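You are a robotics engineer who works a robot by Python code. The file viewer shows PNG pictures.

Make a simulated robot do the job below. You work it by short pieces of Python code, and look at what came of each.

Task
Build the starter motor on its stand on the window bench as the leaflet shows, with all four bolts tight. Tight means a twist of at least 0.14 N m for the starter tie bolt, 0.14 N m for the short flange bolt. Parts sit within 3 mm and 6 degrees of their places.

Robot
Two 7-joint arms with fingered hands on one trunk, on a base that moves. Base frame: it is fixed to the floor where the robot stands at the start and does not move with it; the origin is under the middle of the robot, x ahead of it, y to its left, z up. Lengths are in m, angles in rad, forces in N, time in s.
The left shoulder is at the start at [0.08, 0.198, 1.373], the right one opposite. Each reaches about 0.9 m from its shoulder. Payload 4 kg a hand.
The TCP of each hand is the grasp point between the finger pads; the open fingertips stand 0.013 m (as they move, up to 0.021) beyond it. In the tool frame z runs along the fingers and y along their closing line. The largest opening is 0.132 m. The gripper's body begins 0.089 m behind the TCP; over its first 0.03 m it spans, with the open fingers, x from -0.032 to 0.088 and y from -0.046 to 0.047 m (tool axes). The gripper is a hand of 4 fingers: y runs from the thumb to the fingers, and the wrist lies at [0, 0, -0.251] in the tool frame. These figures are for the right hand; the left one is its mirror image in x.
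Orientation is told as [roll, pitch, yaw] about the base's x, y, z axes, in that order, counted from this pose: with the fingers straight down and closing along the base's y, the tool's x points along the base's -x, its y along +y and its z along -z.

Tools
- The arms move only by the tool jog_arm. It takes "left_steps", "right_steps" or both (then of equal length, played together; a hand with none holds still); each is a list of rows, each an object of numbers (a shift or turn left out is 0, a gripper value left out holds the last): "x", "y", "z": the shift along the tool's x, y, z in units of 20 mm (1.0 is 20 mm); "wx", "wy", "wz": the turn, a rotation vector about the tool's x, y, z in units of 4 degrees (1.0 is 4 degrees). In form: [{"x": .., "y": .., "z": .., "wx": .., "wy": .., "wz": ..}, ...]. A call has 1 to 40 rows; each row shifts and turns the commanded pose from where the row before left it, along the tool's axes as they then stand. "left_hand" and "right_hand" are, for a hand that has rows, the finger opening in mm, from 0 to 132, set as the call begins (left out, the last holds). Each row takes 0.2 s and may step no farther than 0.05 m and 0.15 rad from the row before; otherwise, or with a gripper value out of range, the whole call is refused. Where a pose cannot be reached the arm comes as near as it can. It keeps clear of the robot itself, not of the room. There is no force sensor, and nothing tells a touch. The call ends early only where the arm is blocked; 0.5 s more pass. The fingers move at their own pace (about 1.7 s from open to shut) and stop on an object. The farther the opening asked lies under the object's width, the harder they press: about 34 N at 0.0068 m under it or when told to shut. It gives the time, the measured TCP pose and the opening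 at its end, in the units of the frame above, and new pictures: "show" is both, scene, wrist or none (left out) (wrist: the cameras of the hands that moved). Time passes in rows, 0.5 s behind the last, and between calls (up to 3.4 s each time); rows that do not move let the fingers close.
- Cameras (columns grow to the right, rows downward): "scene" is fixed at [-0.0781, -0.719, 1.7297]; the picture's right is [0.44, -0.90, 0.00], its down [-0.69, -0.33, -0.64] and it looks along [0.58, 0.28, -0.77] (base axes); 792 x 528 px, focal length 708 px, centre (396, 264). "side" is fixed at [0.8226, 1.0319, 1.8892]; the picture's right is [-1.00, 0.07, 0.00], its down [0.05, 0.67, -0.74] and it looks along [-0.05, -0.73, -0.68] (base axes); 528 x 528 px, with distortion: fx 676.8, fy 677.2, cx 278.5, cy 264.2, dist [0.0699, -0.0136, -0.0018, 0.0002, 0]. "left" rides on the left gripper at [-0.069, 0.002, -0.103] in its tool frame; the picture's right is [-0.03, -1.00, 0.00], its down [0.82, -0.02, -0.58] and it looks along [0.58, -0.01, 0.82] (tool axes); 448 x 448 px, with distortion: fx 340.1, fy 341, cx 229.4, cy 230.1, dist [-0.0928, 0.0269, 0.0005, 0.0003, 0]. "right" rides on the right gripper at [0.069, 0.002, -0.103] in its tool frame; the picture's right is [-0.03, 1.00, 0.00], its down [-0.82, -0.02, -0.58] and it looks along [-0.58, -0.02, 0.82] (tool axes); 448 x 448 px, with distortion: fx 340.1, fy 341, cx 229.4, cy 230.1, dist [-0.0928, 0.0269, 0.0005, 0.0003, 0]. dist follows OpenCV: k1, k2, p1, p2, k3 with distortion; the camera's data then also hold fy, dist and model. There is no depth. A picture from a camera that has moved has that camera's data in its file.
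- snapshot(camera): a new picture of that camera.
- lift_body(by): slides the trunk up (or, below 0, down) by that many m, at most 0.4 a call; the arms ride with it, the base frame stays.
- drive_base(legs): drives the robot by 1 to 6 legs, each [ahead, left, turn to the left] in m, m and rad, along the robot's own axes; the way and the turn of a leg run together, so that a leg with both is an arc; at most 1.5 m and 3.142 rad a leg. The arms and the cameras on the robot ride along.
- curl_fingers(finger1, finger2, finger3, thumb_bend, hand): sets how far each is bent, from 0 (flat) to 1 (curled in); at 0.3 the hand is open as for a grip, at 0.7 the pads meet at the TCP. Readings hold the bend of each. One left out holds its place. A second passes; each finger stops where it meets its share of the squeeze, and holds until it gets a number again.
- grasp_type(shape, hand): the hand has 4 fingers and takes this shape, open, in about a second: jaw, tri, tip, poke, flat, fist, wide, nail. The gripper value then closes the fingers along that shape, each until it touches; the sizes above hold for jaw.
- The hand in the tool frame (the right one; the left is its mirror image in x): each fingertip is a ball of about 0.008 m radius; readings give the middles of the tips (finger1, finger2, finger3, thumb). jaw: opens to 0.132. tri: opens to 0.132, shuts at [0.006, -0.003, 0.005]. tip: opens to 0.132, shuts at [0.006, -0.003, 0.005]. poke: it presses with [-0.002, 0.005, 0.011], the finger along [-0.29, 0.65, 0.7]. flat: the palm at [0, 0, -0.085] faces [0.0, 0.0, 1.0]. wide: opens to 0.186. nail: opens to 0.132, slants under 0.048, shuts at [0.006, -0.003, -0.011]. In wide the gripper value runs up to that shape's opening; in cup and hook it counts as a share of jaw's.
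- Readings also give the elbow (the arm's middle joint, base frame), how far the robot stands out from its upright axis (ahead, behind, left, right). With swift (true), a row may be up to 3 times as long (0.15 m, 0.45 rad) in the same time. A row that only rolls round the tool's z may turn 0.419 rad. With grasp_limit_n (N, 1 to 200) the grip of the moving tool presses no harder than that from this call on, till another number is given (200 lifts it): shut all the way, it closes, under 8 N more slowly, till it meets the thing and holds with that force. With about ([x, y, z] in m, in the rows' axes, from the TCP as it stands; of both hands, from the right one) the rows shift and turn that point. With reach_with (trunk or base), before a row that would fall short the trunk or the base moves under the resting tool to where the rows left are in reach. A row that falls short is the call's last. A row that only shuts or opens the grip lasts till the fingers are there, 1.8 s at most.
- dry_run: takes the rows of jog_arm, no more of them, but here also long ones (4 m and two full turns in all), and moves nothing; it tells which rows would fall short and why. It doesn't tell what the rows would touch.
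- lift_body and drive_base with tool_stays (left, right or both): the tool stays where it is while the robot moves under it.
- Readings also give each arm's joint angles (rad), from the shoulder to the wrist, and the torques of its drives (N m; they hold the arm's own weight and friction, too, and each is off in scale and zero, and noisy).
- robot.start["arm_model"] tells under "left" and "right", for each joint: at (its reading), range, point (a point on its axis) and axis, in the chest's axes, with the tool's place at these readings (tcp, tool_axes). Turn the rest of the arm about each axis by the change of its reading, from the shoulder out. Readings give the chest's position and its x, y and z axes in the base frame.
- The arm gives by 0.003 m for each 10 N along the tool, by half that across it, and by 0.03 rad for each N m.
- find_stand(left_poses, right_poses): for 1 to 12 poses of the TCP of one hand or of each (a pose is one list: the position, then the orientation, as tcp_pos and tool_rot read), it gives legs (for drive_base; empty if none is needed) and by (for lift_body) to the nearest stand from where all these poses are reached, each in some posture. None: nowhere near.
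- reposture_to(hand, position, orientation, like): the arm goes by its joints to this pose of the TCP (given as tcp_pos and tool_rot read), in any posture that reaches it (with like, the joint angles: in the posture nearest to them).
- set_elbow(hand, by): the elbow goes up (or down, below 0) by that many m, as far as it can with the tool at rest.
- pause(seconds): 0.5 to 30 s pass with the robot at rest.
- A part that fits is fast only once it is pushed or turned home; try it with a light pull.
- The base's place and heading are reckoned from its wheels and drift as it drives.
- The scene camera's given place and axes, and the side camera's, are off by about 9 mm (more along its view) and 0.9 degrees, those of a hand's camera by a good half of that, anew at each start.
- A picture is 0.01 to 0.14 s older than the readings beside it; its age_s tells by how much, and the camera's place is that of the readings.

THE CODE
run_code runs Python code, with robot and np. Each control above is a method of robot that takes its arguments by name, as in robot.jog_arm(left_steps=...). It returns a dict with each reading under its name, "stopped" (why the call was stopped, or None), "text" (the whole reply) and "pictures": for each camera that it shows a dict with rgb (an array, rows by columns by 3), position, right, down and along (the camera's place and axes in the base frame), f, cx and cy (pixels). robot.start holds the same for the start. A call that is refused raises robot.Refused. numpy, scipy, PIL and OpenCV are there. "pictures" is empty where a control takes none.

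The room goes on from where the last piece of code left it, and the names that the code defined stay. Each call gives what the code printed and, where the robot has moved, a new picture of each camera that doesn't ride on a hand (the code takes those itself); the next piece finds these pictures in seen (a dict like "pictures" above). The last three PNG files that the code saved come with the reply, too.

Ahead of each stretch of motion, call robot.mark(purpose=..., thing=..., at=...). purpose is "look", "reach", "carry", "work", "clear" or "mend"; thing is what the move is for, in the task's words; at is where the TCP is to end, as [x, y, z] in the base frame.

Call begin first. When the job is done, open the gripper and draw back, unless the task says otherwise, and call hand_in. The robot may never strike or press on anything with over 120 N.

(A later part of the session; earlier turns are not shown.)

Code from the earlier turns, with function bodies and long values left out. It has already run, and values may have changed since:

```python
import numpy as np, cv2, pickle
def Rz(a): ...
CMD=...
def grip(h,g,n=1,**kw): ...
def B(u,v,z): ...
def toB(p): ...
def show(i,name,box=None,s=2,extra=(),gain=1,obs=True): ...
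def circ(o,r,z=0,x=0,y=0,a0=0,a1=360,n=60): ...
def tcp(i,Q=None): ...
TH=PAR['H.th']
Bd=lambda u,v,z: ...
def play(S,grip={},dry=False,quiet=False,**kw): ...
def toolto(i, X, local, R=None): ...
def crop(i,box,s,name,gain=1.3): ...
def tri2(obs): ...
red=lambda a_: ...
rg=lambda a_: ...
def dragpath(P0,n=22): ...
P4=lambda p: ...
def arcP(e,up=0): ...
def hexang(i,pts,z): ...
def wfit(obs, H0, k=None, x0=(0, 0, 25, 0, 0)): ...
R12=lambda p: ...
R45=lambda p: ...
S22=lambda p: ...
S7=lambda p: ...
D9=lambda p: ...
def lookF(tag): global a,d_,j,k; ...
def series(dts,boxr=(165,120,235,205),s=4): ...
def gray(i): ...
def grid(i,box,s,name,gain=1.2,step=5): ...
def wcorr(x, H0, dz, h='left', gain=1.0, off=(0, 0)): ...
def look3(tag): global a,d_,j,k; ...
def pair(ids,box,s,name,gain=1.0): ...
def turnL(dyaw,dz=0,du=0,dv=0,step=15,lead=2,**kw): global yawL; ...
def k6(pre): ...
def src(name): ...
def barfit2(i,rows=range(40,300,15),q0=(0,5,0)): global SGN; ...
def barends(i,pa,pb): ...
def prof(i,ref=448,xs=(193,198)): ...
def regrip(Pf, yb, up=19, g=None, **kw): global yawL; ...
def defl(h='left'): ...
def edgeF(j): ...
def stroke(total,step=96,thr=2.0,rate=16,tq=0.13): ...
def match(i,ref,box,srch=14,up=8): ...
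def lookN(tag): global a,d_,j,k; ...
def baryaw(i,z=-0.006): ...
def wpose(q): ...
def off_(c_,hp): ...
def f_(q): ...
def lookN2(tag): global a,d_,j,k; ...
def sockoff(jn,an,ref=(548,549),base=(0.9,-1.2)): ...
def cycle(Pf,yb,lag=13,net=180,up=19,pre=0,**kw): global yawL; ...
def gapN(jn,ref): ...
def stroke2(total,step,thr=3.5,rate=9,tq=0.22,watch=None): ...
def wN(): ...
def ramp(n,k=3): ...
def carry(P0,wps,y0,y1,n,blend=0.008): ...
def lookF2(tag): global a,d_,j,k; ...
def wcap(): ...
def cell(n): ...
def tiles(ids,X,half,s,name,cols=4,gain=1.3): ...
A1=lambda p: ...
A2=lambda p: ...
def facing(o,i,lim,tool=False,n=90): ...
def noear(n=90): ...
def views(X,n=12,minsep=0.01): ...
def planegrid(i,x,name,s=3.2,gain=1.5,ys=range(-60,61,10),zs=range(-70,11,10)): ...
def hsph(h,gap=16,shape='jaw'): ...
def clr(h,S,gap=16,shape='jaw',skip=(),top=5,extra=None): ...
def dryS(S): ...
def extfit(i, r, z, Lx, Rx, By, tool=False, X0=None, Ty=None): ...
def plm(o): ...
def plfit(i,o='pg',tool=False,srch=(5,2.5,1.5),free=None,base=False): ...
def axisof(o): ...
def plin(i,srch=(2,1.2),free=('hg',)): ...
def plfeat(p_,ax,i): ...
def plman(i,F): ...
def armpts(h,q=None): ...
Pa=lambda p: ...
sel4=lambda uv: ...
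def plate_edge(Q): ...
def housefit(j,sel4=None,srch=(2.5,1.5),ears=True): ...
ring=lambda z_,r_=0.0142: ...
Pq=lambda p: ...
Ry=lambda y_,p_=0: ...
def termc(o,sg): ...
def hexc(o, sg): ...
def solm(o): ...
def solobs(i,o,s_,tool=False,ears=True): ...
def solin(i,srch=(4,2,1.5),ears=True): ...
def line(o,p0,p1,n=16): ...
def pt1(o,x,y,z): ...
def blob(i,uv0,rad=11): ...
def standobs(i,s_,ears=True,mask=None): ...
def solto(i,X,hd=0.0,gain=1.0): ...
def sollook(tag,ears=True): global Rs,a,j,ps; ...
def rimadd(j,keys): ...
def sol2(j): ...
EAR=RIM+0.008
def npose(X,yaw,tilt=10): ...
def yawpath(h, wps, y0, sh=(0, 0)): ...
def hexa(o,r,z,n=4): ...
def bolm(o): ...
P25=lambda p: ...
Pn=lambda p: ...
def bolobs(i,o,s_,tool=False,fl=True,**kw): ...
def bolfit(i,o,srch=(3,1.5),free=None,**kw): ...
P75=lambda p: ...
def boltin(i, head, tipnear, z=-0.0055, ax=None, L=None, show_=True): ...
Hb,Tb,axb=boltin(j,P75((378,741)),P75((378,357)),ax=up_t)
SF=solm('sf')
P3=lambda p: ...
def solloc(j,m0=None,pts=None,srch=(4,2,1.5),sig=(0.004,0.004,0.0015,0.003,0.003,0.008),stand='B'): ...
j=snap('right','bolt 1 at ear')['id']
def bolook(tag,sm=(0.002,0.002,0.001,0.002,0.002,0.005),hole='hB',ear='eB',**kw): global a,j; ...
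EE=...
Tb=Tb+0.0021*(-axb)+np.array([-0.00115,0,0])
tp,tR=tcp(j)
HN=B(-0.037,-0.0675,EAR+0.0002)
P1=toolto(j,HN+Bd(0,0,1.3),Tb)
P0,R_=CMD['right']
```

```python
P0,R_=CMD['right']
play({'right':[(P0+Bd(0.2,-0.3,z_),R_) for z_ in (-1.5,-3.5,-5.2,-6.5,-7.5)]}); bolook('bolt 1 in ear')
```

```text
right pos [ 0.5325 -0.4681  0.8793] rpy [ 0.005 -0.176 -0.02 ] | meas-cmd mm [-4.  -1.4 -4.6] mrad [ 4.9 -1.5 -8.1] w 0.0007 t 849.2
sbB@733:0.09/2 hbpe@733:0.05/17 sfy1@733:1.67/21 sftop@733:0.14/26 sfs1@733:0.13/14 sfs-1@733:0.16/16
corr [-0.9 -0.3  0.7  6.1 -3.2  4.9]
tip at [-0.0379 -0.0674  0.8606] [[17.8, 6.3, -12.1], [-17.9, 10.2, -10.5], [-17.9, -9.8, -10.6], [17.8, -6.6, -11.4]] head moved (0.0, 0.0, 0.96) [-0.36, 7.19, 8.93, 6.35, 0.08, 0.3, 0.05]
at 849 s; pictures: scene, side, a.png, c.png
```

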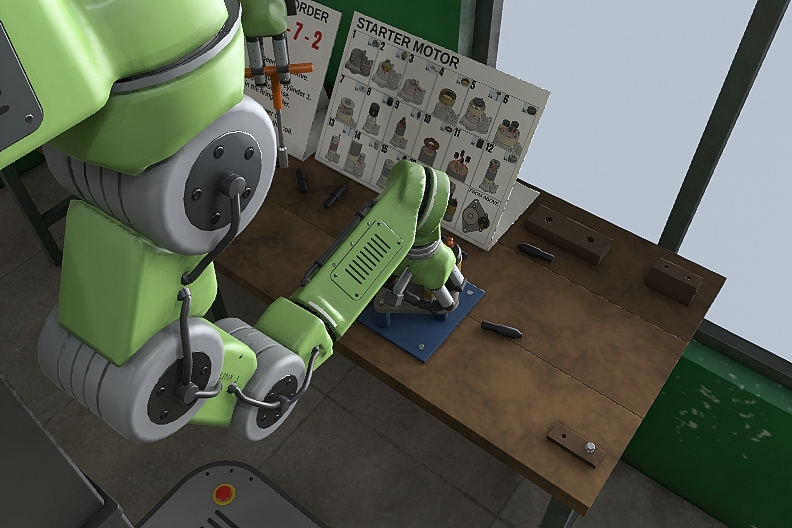

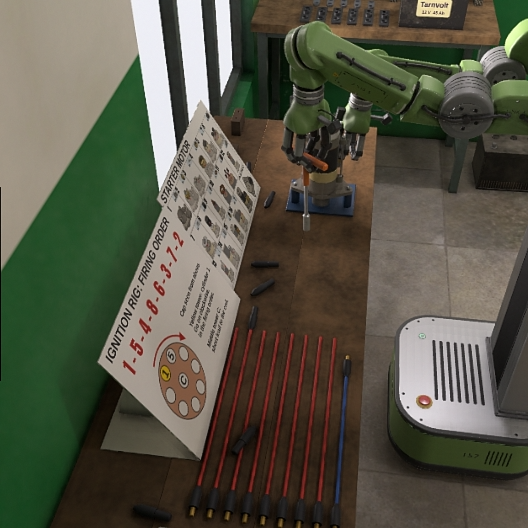

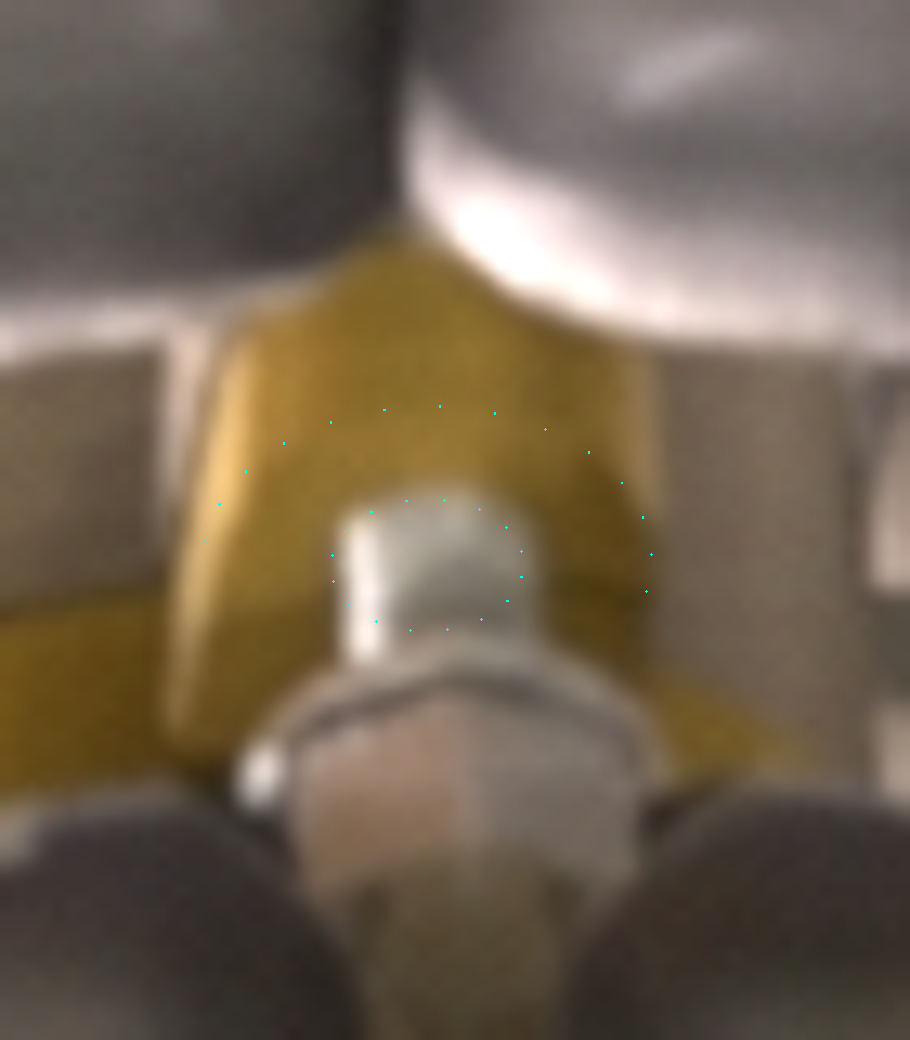

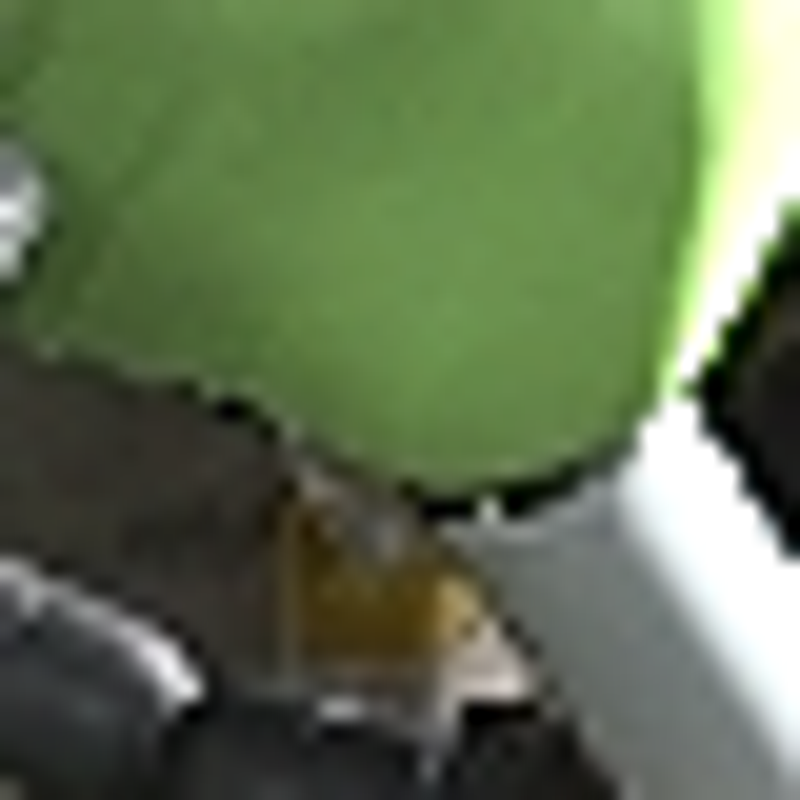

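```python
for n in ['npose','go','go2','play','path','carry','grip','solloc','bolook','boltin','clr','guard','dryS','Ry','upd','tcp']:
    try:
        src(n)
    except Exception as e:
        print(n,'ERR',e)
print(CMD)
```

```text
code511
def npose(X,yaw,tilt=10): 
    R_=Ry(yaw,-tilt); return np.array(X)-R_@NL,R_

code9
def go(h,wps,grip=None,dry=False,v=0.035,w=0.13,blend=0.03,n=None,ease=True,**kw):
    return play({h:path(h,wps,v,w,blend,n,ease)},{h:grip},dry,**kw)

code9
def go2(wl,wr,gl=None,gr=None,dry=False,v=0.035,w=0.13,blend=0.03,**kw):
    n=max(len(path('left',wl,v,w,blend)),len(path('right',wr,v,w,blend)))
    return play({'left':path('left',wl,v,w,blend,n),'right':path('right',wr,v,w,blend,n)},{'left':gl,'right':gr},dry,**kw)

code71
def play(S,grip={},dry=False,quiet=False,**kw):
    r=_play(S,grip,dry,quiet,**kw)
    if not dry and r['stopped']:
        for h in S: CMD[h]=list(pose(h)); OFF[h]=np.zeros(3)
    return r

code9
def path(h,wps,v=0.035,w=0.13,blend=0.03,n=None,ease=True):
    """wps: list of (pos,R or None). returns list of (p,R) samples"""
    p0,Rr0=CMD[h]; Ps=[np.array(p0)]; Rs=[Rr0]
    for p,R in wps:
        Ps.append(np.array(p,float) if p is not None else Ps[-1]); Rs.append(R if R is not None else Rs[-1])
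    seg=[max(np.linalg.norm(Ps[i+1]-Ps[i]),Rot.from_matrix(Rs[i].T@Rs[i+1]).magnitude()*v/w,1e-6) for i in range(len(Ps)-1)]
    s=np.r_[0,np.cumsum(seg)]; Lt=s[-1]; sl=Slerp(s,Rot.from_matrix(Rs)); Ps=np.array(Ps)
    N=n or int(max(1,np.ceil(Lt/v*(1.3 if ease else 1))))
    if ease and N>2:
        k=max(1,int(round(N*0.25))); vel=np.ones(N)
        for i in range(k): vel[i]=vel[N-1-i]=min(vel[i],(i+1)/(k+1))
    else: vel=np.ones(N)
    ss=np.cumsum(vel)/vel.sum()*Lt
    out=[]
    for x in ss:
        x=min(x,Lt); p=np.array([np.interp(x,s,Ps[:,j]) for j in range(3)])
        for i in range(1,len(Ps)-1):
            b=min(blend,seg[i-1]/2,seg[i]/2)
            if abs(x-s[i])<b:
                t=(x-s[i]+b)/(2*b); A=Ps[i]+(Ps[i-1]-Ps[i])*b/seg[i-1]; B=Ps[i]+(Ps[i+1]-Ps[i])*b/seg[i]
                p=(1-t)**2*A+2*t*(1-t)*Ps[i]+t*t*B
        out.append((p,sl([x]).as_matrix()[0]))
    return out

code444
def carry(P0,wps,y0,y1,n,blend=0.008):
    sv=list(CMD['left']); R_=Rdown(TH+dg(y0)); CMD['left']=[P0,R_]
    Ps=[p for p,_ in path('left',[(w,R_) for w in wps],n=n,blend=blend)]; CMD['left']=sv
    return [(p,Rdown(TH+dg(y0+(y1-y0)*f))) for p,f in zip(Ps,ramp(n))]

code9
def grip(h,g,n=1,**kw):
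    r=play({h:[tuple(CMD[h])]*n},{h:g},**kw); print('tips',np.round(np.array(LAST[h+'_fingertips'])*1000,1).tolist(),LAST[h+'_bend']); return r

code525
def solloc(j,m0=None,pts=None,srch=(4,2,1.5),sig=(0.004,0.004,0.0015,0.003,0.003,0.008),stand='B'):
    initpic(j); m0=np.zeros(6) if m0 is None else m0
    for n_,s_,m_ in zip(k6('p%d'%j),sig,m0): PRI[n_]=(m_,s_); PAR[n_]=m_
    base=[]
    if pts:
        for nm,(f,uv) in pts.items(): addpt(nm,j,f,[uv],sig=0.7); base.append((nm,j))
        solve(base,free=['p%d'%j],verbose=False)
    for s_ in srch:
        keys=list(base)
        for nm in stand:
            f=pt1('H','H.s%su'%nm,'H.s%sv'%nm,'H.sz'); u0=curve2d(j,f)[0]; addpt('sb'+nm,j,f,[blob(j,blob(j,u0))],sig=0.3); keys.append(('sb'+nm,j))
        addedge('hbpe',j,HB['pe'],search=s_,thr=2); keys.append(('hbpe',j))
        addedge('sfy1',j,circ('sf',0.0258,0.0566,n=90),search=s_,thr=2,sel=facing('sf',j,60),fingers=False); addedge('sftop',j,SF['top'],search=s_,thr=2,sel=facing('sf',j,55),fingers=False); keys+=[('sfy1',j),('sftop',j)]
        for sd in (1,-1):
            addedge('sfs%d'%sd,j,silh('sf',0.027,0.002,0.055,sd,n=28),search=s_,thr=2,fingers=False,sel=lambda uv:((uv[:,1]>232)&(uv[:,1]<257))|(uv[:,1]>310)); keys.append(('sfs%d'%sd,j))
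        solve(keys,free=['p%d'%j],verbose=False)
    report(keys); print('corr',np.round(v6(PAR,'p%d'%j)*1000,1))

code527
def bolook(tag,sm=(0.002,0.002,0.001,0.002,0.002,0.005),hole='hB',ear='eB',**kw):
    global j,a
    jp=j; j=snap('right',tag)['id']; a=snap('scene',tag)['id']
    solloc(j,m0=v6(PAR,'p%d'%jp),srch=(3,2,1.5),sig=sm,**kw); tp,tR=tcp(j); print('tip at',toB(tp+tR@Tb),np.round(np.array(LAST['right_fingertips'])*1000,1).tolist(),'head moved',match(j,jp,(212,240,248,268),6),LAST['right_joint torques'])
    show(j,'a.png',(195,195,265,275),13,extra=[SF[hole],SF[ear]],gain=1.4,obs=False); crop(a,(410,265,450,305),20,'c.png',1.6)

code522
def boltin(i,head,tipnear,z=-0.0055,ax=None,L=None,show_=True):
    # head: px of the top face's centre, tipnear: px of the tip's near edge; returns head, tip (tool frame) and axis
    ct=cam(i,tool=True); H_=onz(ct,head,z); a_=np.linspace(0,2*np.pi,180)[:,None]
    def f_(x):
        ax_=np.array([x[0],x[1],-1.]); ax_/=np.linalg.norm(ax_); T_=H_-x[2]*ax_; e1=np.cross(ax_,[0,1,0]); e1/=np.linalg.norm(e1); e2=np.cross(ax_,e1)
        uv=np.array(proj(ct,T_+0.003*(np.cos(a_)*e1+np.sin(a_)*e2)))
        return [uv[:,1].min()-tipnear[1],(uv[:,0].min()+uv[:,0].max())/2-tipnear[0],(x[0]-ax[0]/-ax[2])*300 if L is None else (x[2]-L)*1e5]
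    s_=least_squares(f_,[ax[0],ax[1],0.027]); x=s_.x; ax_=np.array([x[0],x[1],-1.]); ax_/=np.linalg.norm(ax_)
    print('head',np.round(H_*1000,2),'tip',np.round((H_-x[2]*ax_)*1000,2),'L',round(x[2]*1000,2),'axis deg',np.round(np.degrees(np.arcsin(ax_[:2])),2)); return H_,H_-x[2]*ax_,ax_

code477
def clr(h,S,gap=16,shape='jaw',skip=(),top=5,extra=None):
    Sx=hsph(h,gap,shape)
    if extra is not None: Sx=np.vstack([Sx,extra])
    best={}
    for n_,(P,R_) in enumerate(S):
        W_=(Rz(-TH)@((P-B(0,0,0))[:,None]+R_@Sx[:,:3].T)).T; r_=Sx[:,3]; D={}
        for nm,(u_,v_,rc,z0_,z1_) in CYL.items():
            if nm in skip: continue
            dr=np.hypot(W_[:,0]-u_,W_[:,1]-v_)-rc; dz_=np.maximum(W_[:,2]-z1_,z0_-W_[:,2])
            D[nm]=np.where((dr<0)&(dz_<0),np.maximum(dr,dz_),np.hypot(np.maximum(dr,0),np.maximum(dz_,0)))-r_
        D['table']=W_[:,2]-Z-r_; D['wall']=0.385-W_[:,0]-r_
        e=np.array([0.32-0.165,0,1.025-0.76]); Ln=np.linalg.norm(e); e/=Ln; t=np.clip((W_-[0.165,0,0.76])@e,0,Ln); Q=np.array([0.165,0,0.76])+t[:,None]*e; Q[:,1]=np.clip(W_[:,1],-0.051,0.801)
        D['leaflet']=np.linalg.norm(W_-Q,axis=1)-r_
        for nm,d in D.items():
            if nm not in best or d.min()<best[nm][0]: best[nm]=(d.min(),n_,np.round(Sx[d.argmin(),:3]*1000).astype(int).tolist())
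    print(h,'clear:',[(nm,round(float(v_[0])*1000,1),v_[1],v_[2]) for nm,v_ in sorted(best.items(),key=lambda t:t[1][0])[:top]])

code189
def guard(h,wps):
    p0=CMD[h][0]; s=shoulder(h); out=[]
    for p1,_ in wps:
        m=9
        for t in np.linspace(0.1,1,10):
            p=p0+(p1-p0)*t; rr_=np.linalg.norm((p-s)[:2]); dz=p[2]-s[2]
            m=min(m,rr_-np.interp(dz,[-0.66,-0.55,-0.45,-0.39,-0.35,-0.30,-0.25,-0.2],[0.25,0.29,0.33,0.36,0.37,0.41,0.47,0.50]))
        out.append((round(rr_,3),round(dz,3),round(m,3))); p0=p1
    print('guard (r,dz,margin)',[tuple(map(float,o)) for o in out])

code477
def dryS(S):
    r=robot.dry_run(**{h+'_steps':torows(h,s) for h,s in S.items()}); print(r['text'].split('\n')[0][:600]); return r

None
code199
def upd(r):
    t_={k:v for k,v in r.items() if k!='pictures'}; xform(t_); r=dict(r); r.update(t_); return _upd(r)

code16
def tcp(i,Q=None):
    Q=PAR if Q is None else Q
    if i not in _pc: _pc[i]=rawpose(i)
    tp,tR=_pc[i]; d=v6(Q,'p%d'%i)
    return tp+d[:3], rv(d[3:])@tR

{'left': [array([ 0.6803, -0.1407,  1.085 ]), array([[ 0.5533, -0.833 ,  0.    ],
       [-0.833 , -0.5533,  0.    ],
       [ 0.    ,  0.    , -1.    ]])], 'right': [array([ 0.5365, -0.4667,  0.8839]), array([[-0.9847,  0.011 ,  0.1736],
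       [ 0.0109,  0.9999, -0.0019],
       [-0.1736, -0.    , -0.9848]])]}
at 849 s; pictures: none, as the robot has not moved
```

```python
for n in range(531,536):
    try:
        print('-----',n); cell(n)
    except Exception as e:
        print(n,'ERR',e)
bolook('resume'); crop(j,(150,150,310,330),6,'b.png',1.3)
```

```text
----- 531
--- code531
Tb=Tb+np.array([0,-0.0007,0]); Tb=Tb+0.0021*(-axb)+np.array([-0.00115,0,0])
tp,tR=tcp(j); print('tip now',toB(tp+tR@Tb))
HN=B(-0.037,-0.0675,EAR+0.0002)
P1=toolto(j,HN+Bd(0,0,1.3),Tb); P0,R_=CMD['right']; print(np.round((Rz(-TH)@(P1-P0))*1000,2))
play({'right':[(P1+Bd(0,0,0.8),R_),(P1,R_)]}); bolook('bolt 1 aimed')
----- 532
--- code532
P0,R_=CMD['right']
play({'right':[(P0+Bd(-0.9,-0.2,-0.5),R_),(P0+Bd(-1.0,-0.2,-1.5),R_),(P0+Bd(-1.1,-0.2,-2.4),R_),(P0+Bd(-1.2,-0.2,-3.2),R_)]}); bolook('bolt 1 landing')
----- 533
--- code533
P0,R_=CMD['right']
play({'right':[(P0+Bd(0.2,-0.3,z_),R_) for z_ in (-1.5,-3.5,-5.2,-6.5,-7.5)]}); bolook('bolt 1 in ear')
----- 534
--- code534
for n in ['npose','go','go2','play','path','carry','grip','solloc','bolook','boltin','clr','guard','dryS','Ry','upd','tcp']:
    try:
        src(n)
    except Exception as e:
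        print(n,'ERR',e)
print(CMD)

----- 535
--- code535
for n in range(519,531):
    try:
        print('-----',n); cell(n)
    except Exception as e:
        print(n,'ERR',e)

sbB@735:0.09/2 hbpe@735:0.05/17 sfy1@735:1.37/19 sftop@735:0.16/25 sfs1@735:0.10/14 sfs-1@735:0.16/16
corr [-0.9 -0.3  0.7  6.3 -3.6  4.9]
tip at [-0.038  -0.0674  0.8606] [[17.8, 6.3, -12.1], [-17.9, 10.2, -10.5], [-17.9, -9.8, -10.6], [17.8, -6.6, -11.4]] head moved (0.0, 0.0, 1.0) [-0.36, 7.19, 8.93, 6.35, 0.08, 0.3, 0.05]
at 849 s; pictures: a.png, c.png, b.png
```

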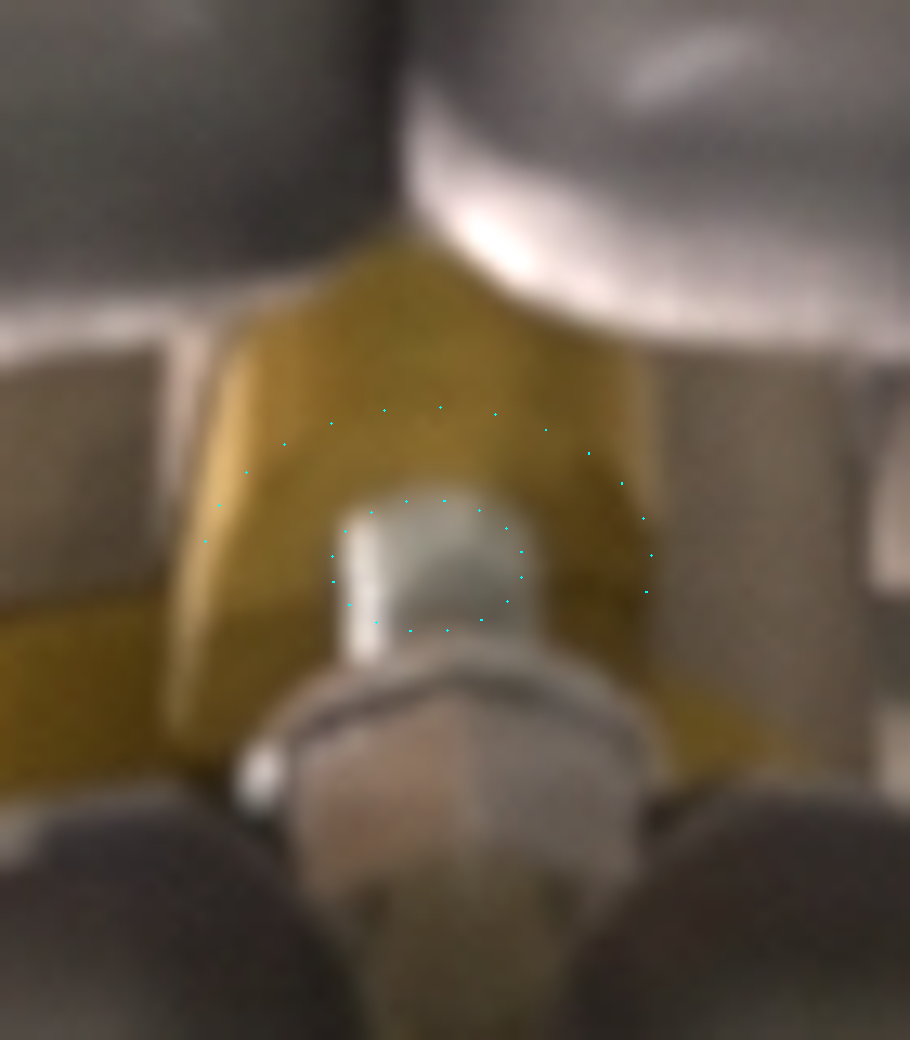

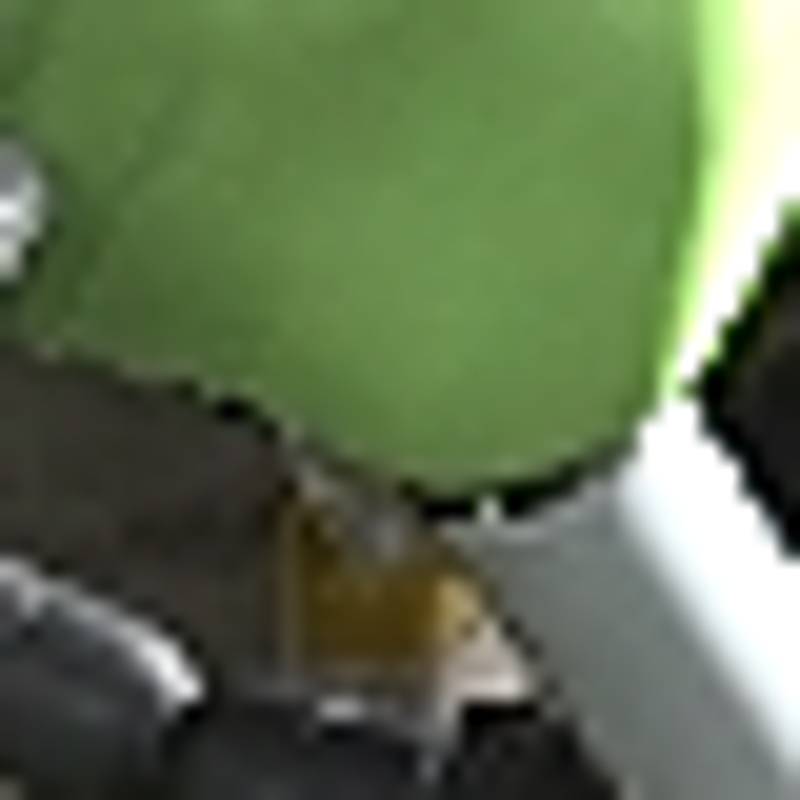

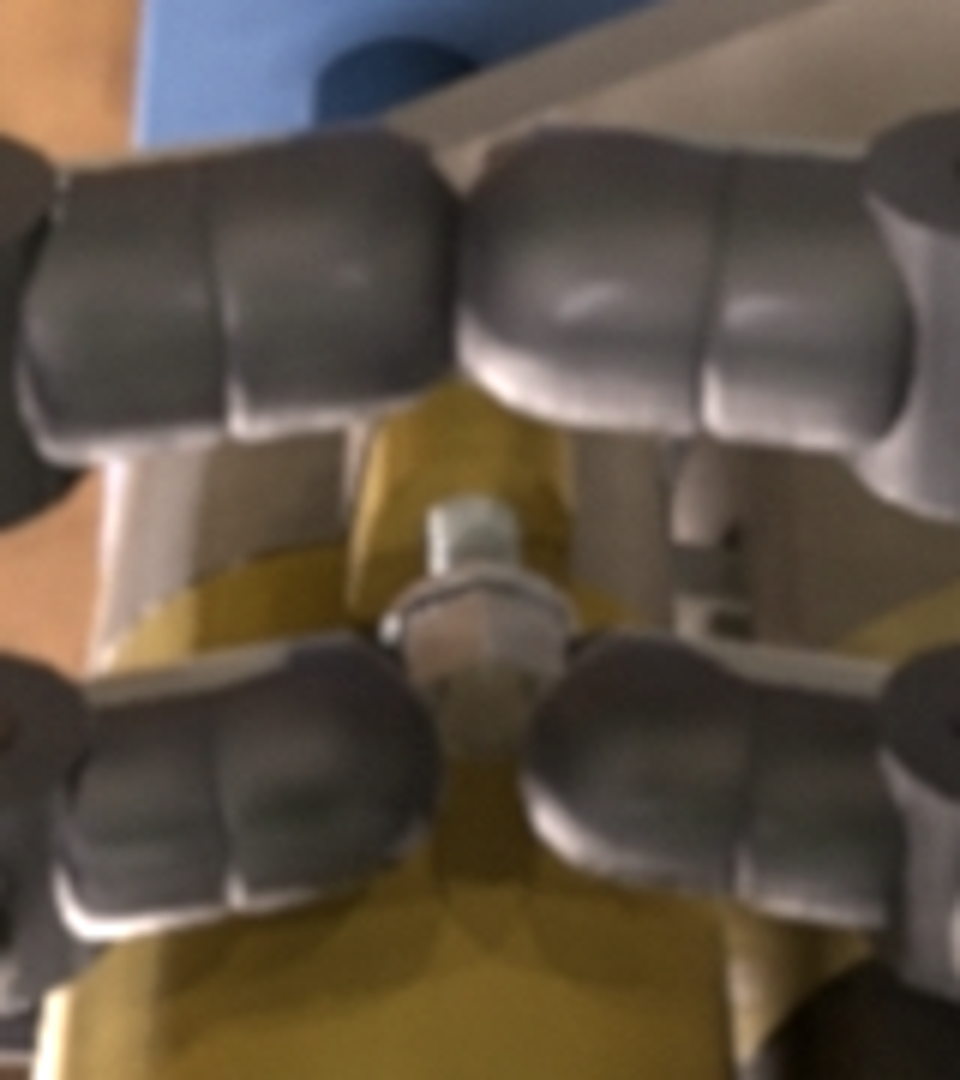

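```python
P0,R_=CMD['right']; robot.mark(purpose='carry',thing='short flange bolt',at=(P0+[0,0,-0.005]).tolist())
play({'right':[(P0+Bd(0.3,0,z_),R_) for z_ in (-1.5,-3.2,-4.4,-5.0)]}); bolook('bolt 1 deeper'); crop(j,(150,150,310,330),6,'b.png',1.3)
```

```text
right pos [ 0.532  -0.4693  0.8748] rpy [ 0.005 -0.176 -0.02 ] | meas-cmd mm [-4.8 -2.6 -4.1] mrad [ 4.9 -1.5 -8.1] w 0.0007 t 850.4
sbB@737:0.11/2 hbpe@737:0.08/17 sfy1@737:2.00/15 sftop@737:0.20/27 sfs1@737:0.08/14 sfs-1@737:0.13/18
corr [-0.5  0.3  0.9  5.8 -3.   5.3]
tip at [-0.0374 -0.0678  0.8559] [[17.8, 6.3, -12.1], [-17.9, 10.2, -10.5], [-18.2, -10.7, -10.0], [17.8, -6.6, -11.4]] head moved (-0.75, -0.625, 0.74) [-0.99, 6.57, 8.72, 6.07, 0.33, 0.31, 0.13]
at 850 s; pictures: scene, side, a.png, c.png, b.png
```

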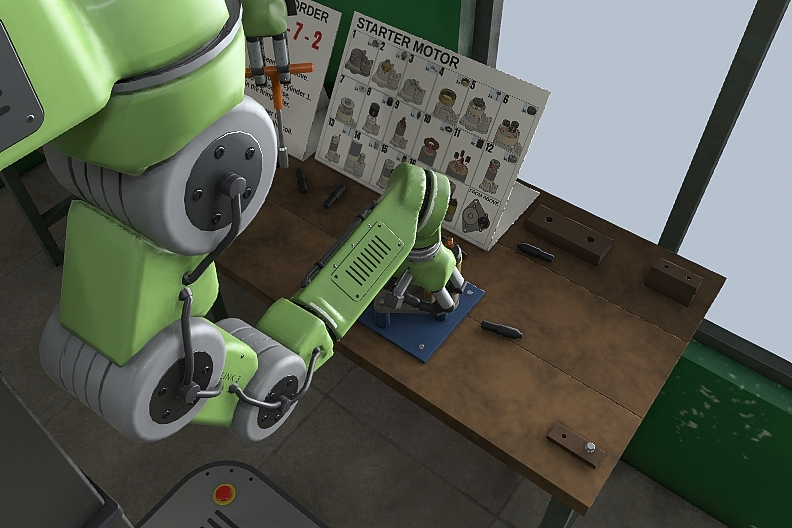

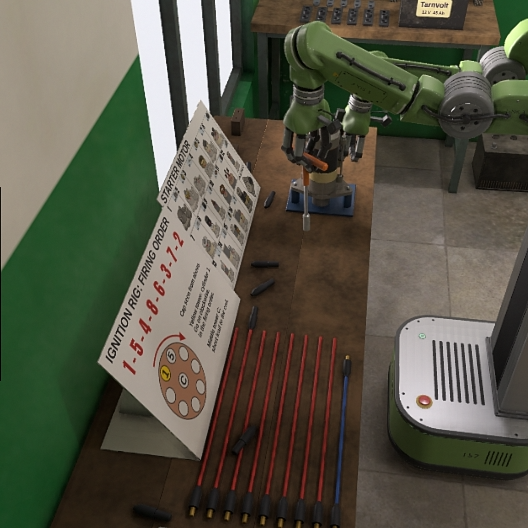

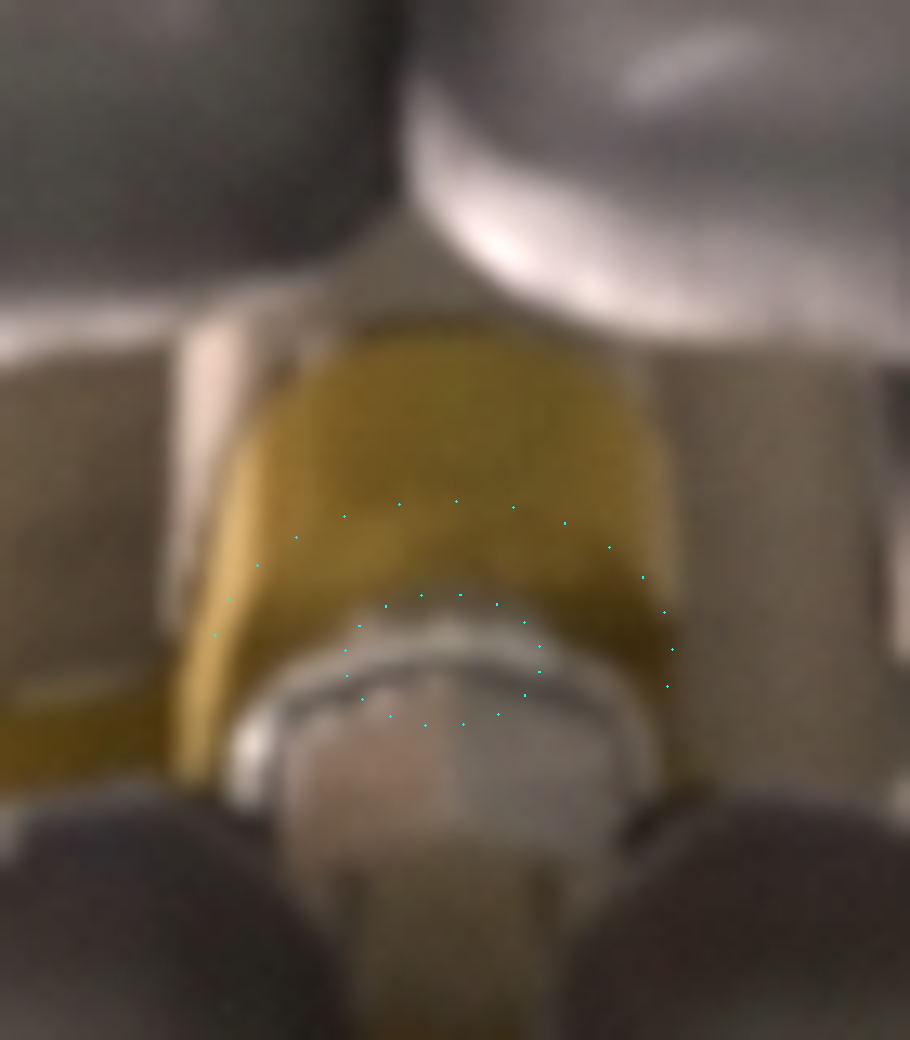

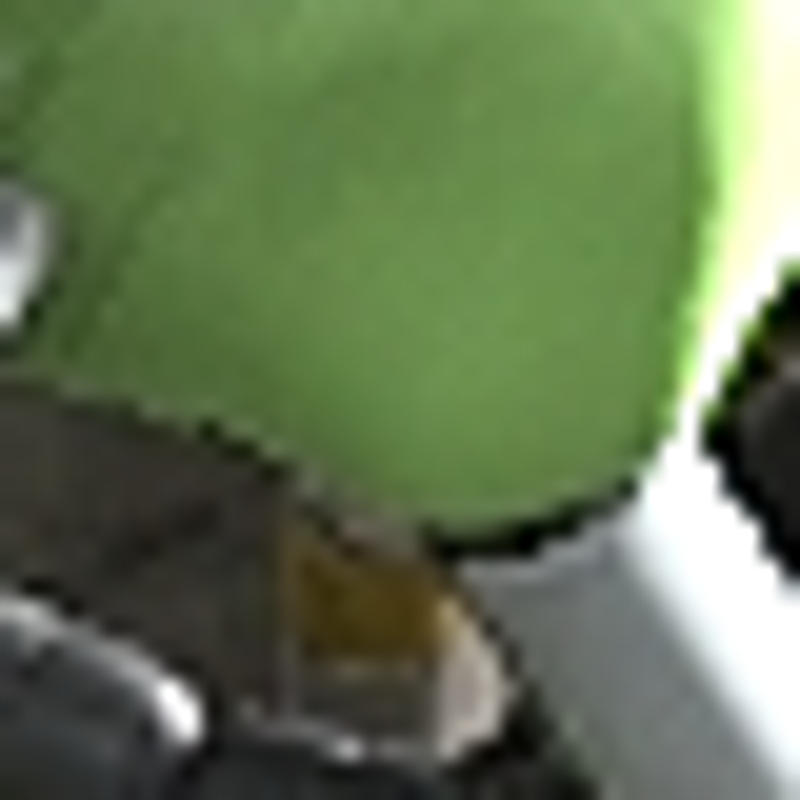

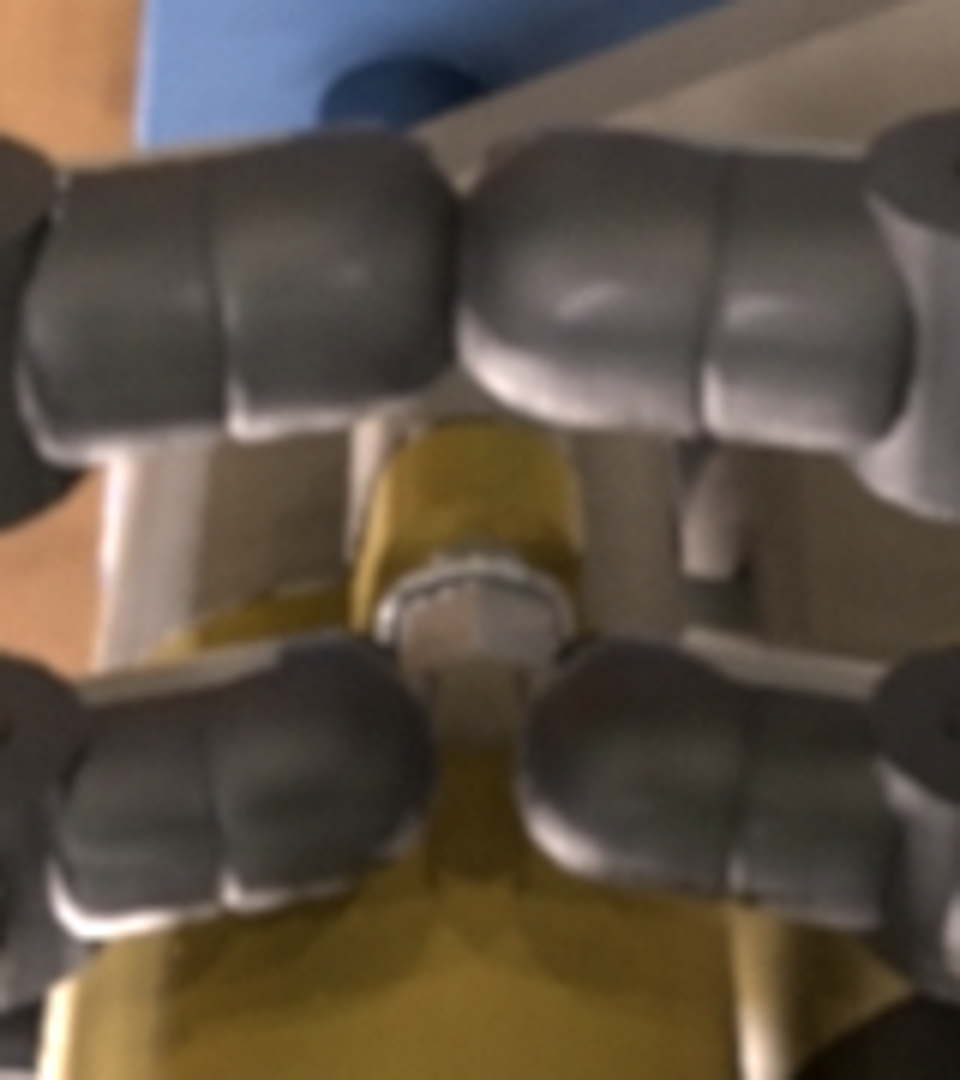

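```python
P0,R_=CMD['right']
play({'right':[(P0+Bd(0,0,z_),R_) for z_ in (-1.0,-1.8)]}); bolook('bolt 1 deepest'); jq=j
robot.mark(purpose='clear',thing='short flange bolt',at=CMD['right'][0].tolist())
grip('right',14); bolook('bolt 1 released'); pair([jq,j],(180,190,280,310),7.5,'b.png',1.3)
```

```text
right pos [ 0.532  -0.4694  0.8743] rpy [ 0.004 -0.178 -0.02 ] | meas-cmd mm [-4.8 -2.7 -2.8] mrad [ 3.9 -3.5 -8.2] w 0.0007 t 851.0
sbB@739:0.14/2 hbpe@739:0.07/17 sfy1@739:0.54/13 sftop@739:0.21/26 sfs1@739:0.07/15 sfs-1@739:0.20/18
corr [-0.4 -0.5  1.6  6.1 -3.1  4.4]
tip at [-0.0374 -0.0678  0.8554] [[17.8, 6.3, -12.1], [-18.1, 9.8, -11.4], [-18.2, -10.7, -10.0], [17.8, -6.6, -11.4]] head moved (-0.5, -0.5, 0.96) [-0.09, 5.45, 7.4, 5.42, 0.28, 0.26, 0.12]
right pos [ 0.5333 -0.4683  0.8721] rpy [ 0.006 -0.176 -0.019] | meas-cmd mm [-3.5 -1.5 -5. ] mrad [ 5.9 -1.6 -6.9] w 0.0136 t 852.0
tips [[18.2, 14.8, -11.4], [-17.8, 15.0, -11.1], [-17.4, -15.0, -11.3], [18.0, -15.5, -10.8]] [0.71, 0.71, 0.71, 0.56]
sbB@741:0.15/2 hbpe@741:0.07/16 sfy1@741:1.55/15 sftop@741:0.12/25 sfs1@741:0.11/15 sfs-1@741:0.24/19
corr [-0.9 -0.5  1.2  5.3 -3.4  5.9]
tip at [-0.0379 -0.0674  0.8538] [[18.2, 14.8, -11.4], [-17.8, 15.0, -11.1], [-17.4, -15.0, -11.3], [18.0, -15.5, -10.8]] head moved (-1.5, 4.25, 0.88) [-0.11, 6.67, 9.09, 6.2, 0.15, 0.19, 0.1]
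at 852 s; pictures: scene, side, a.png, c.png, b.png
```

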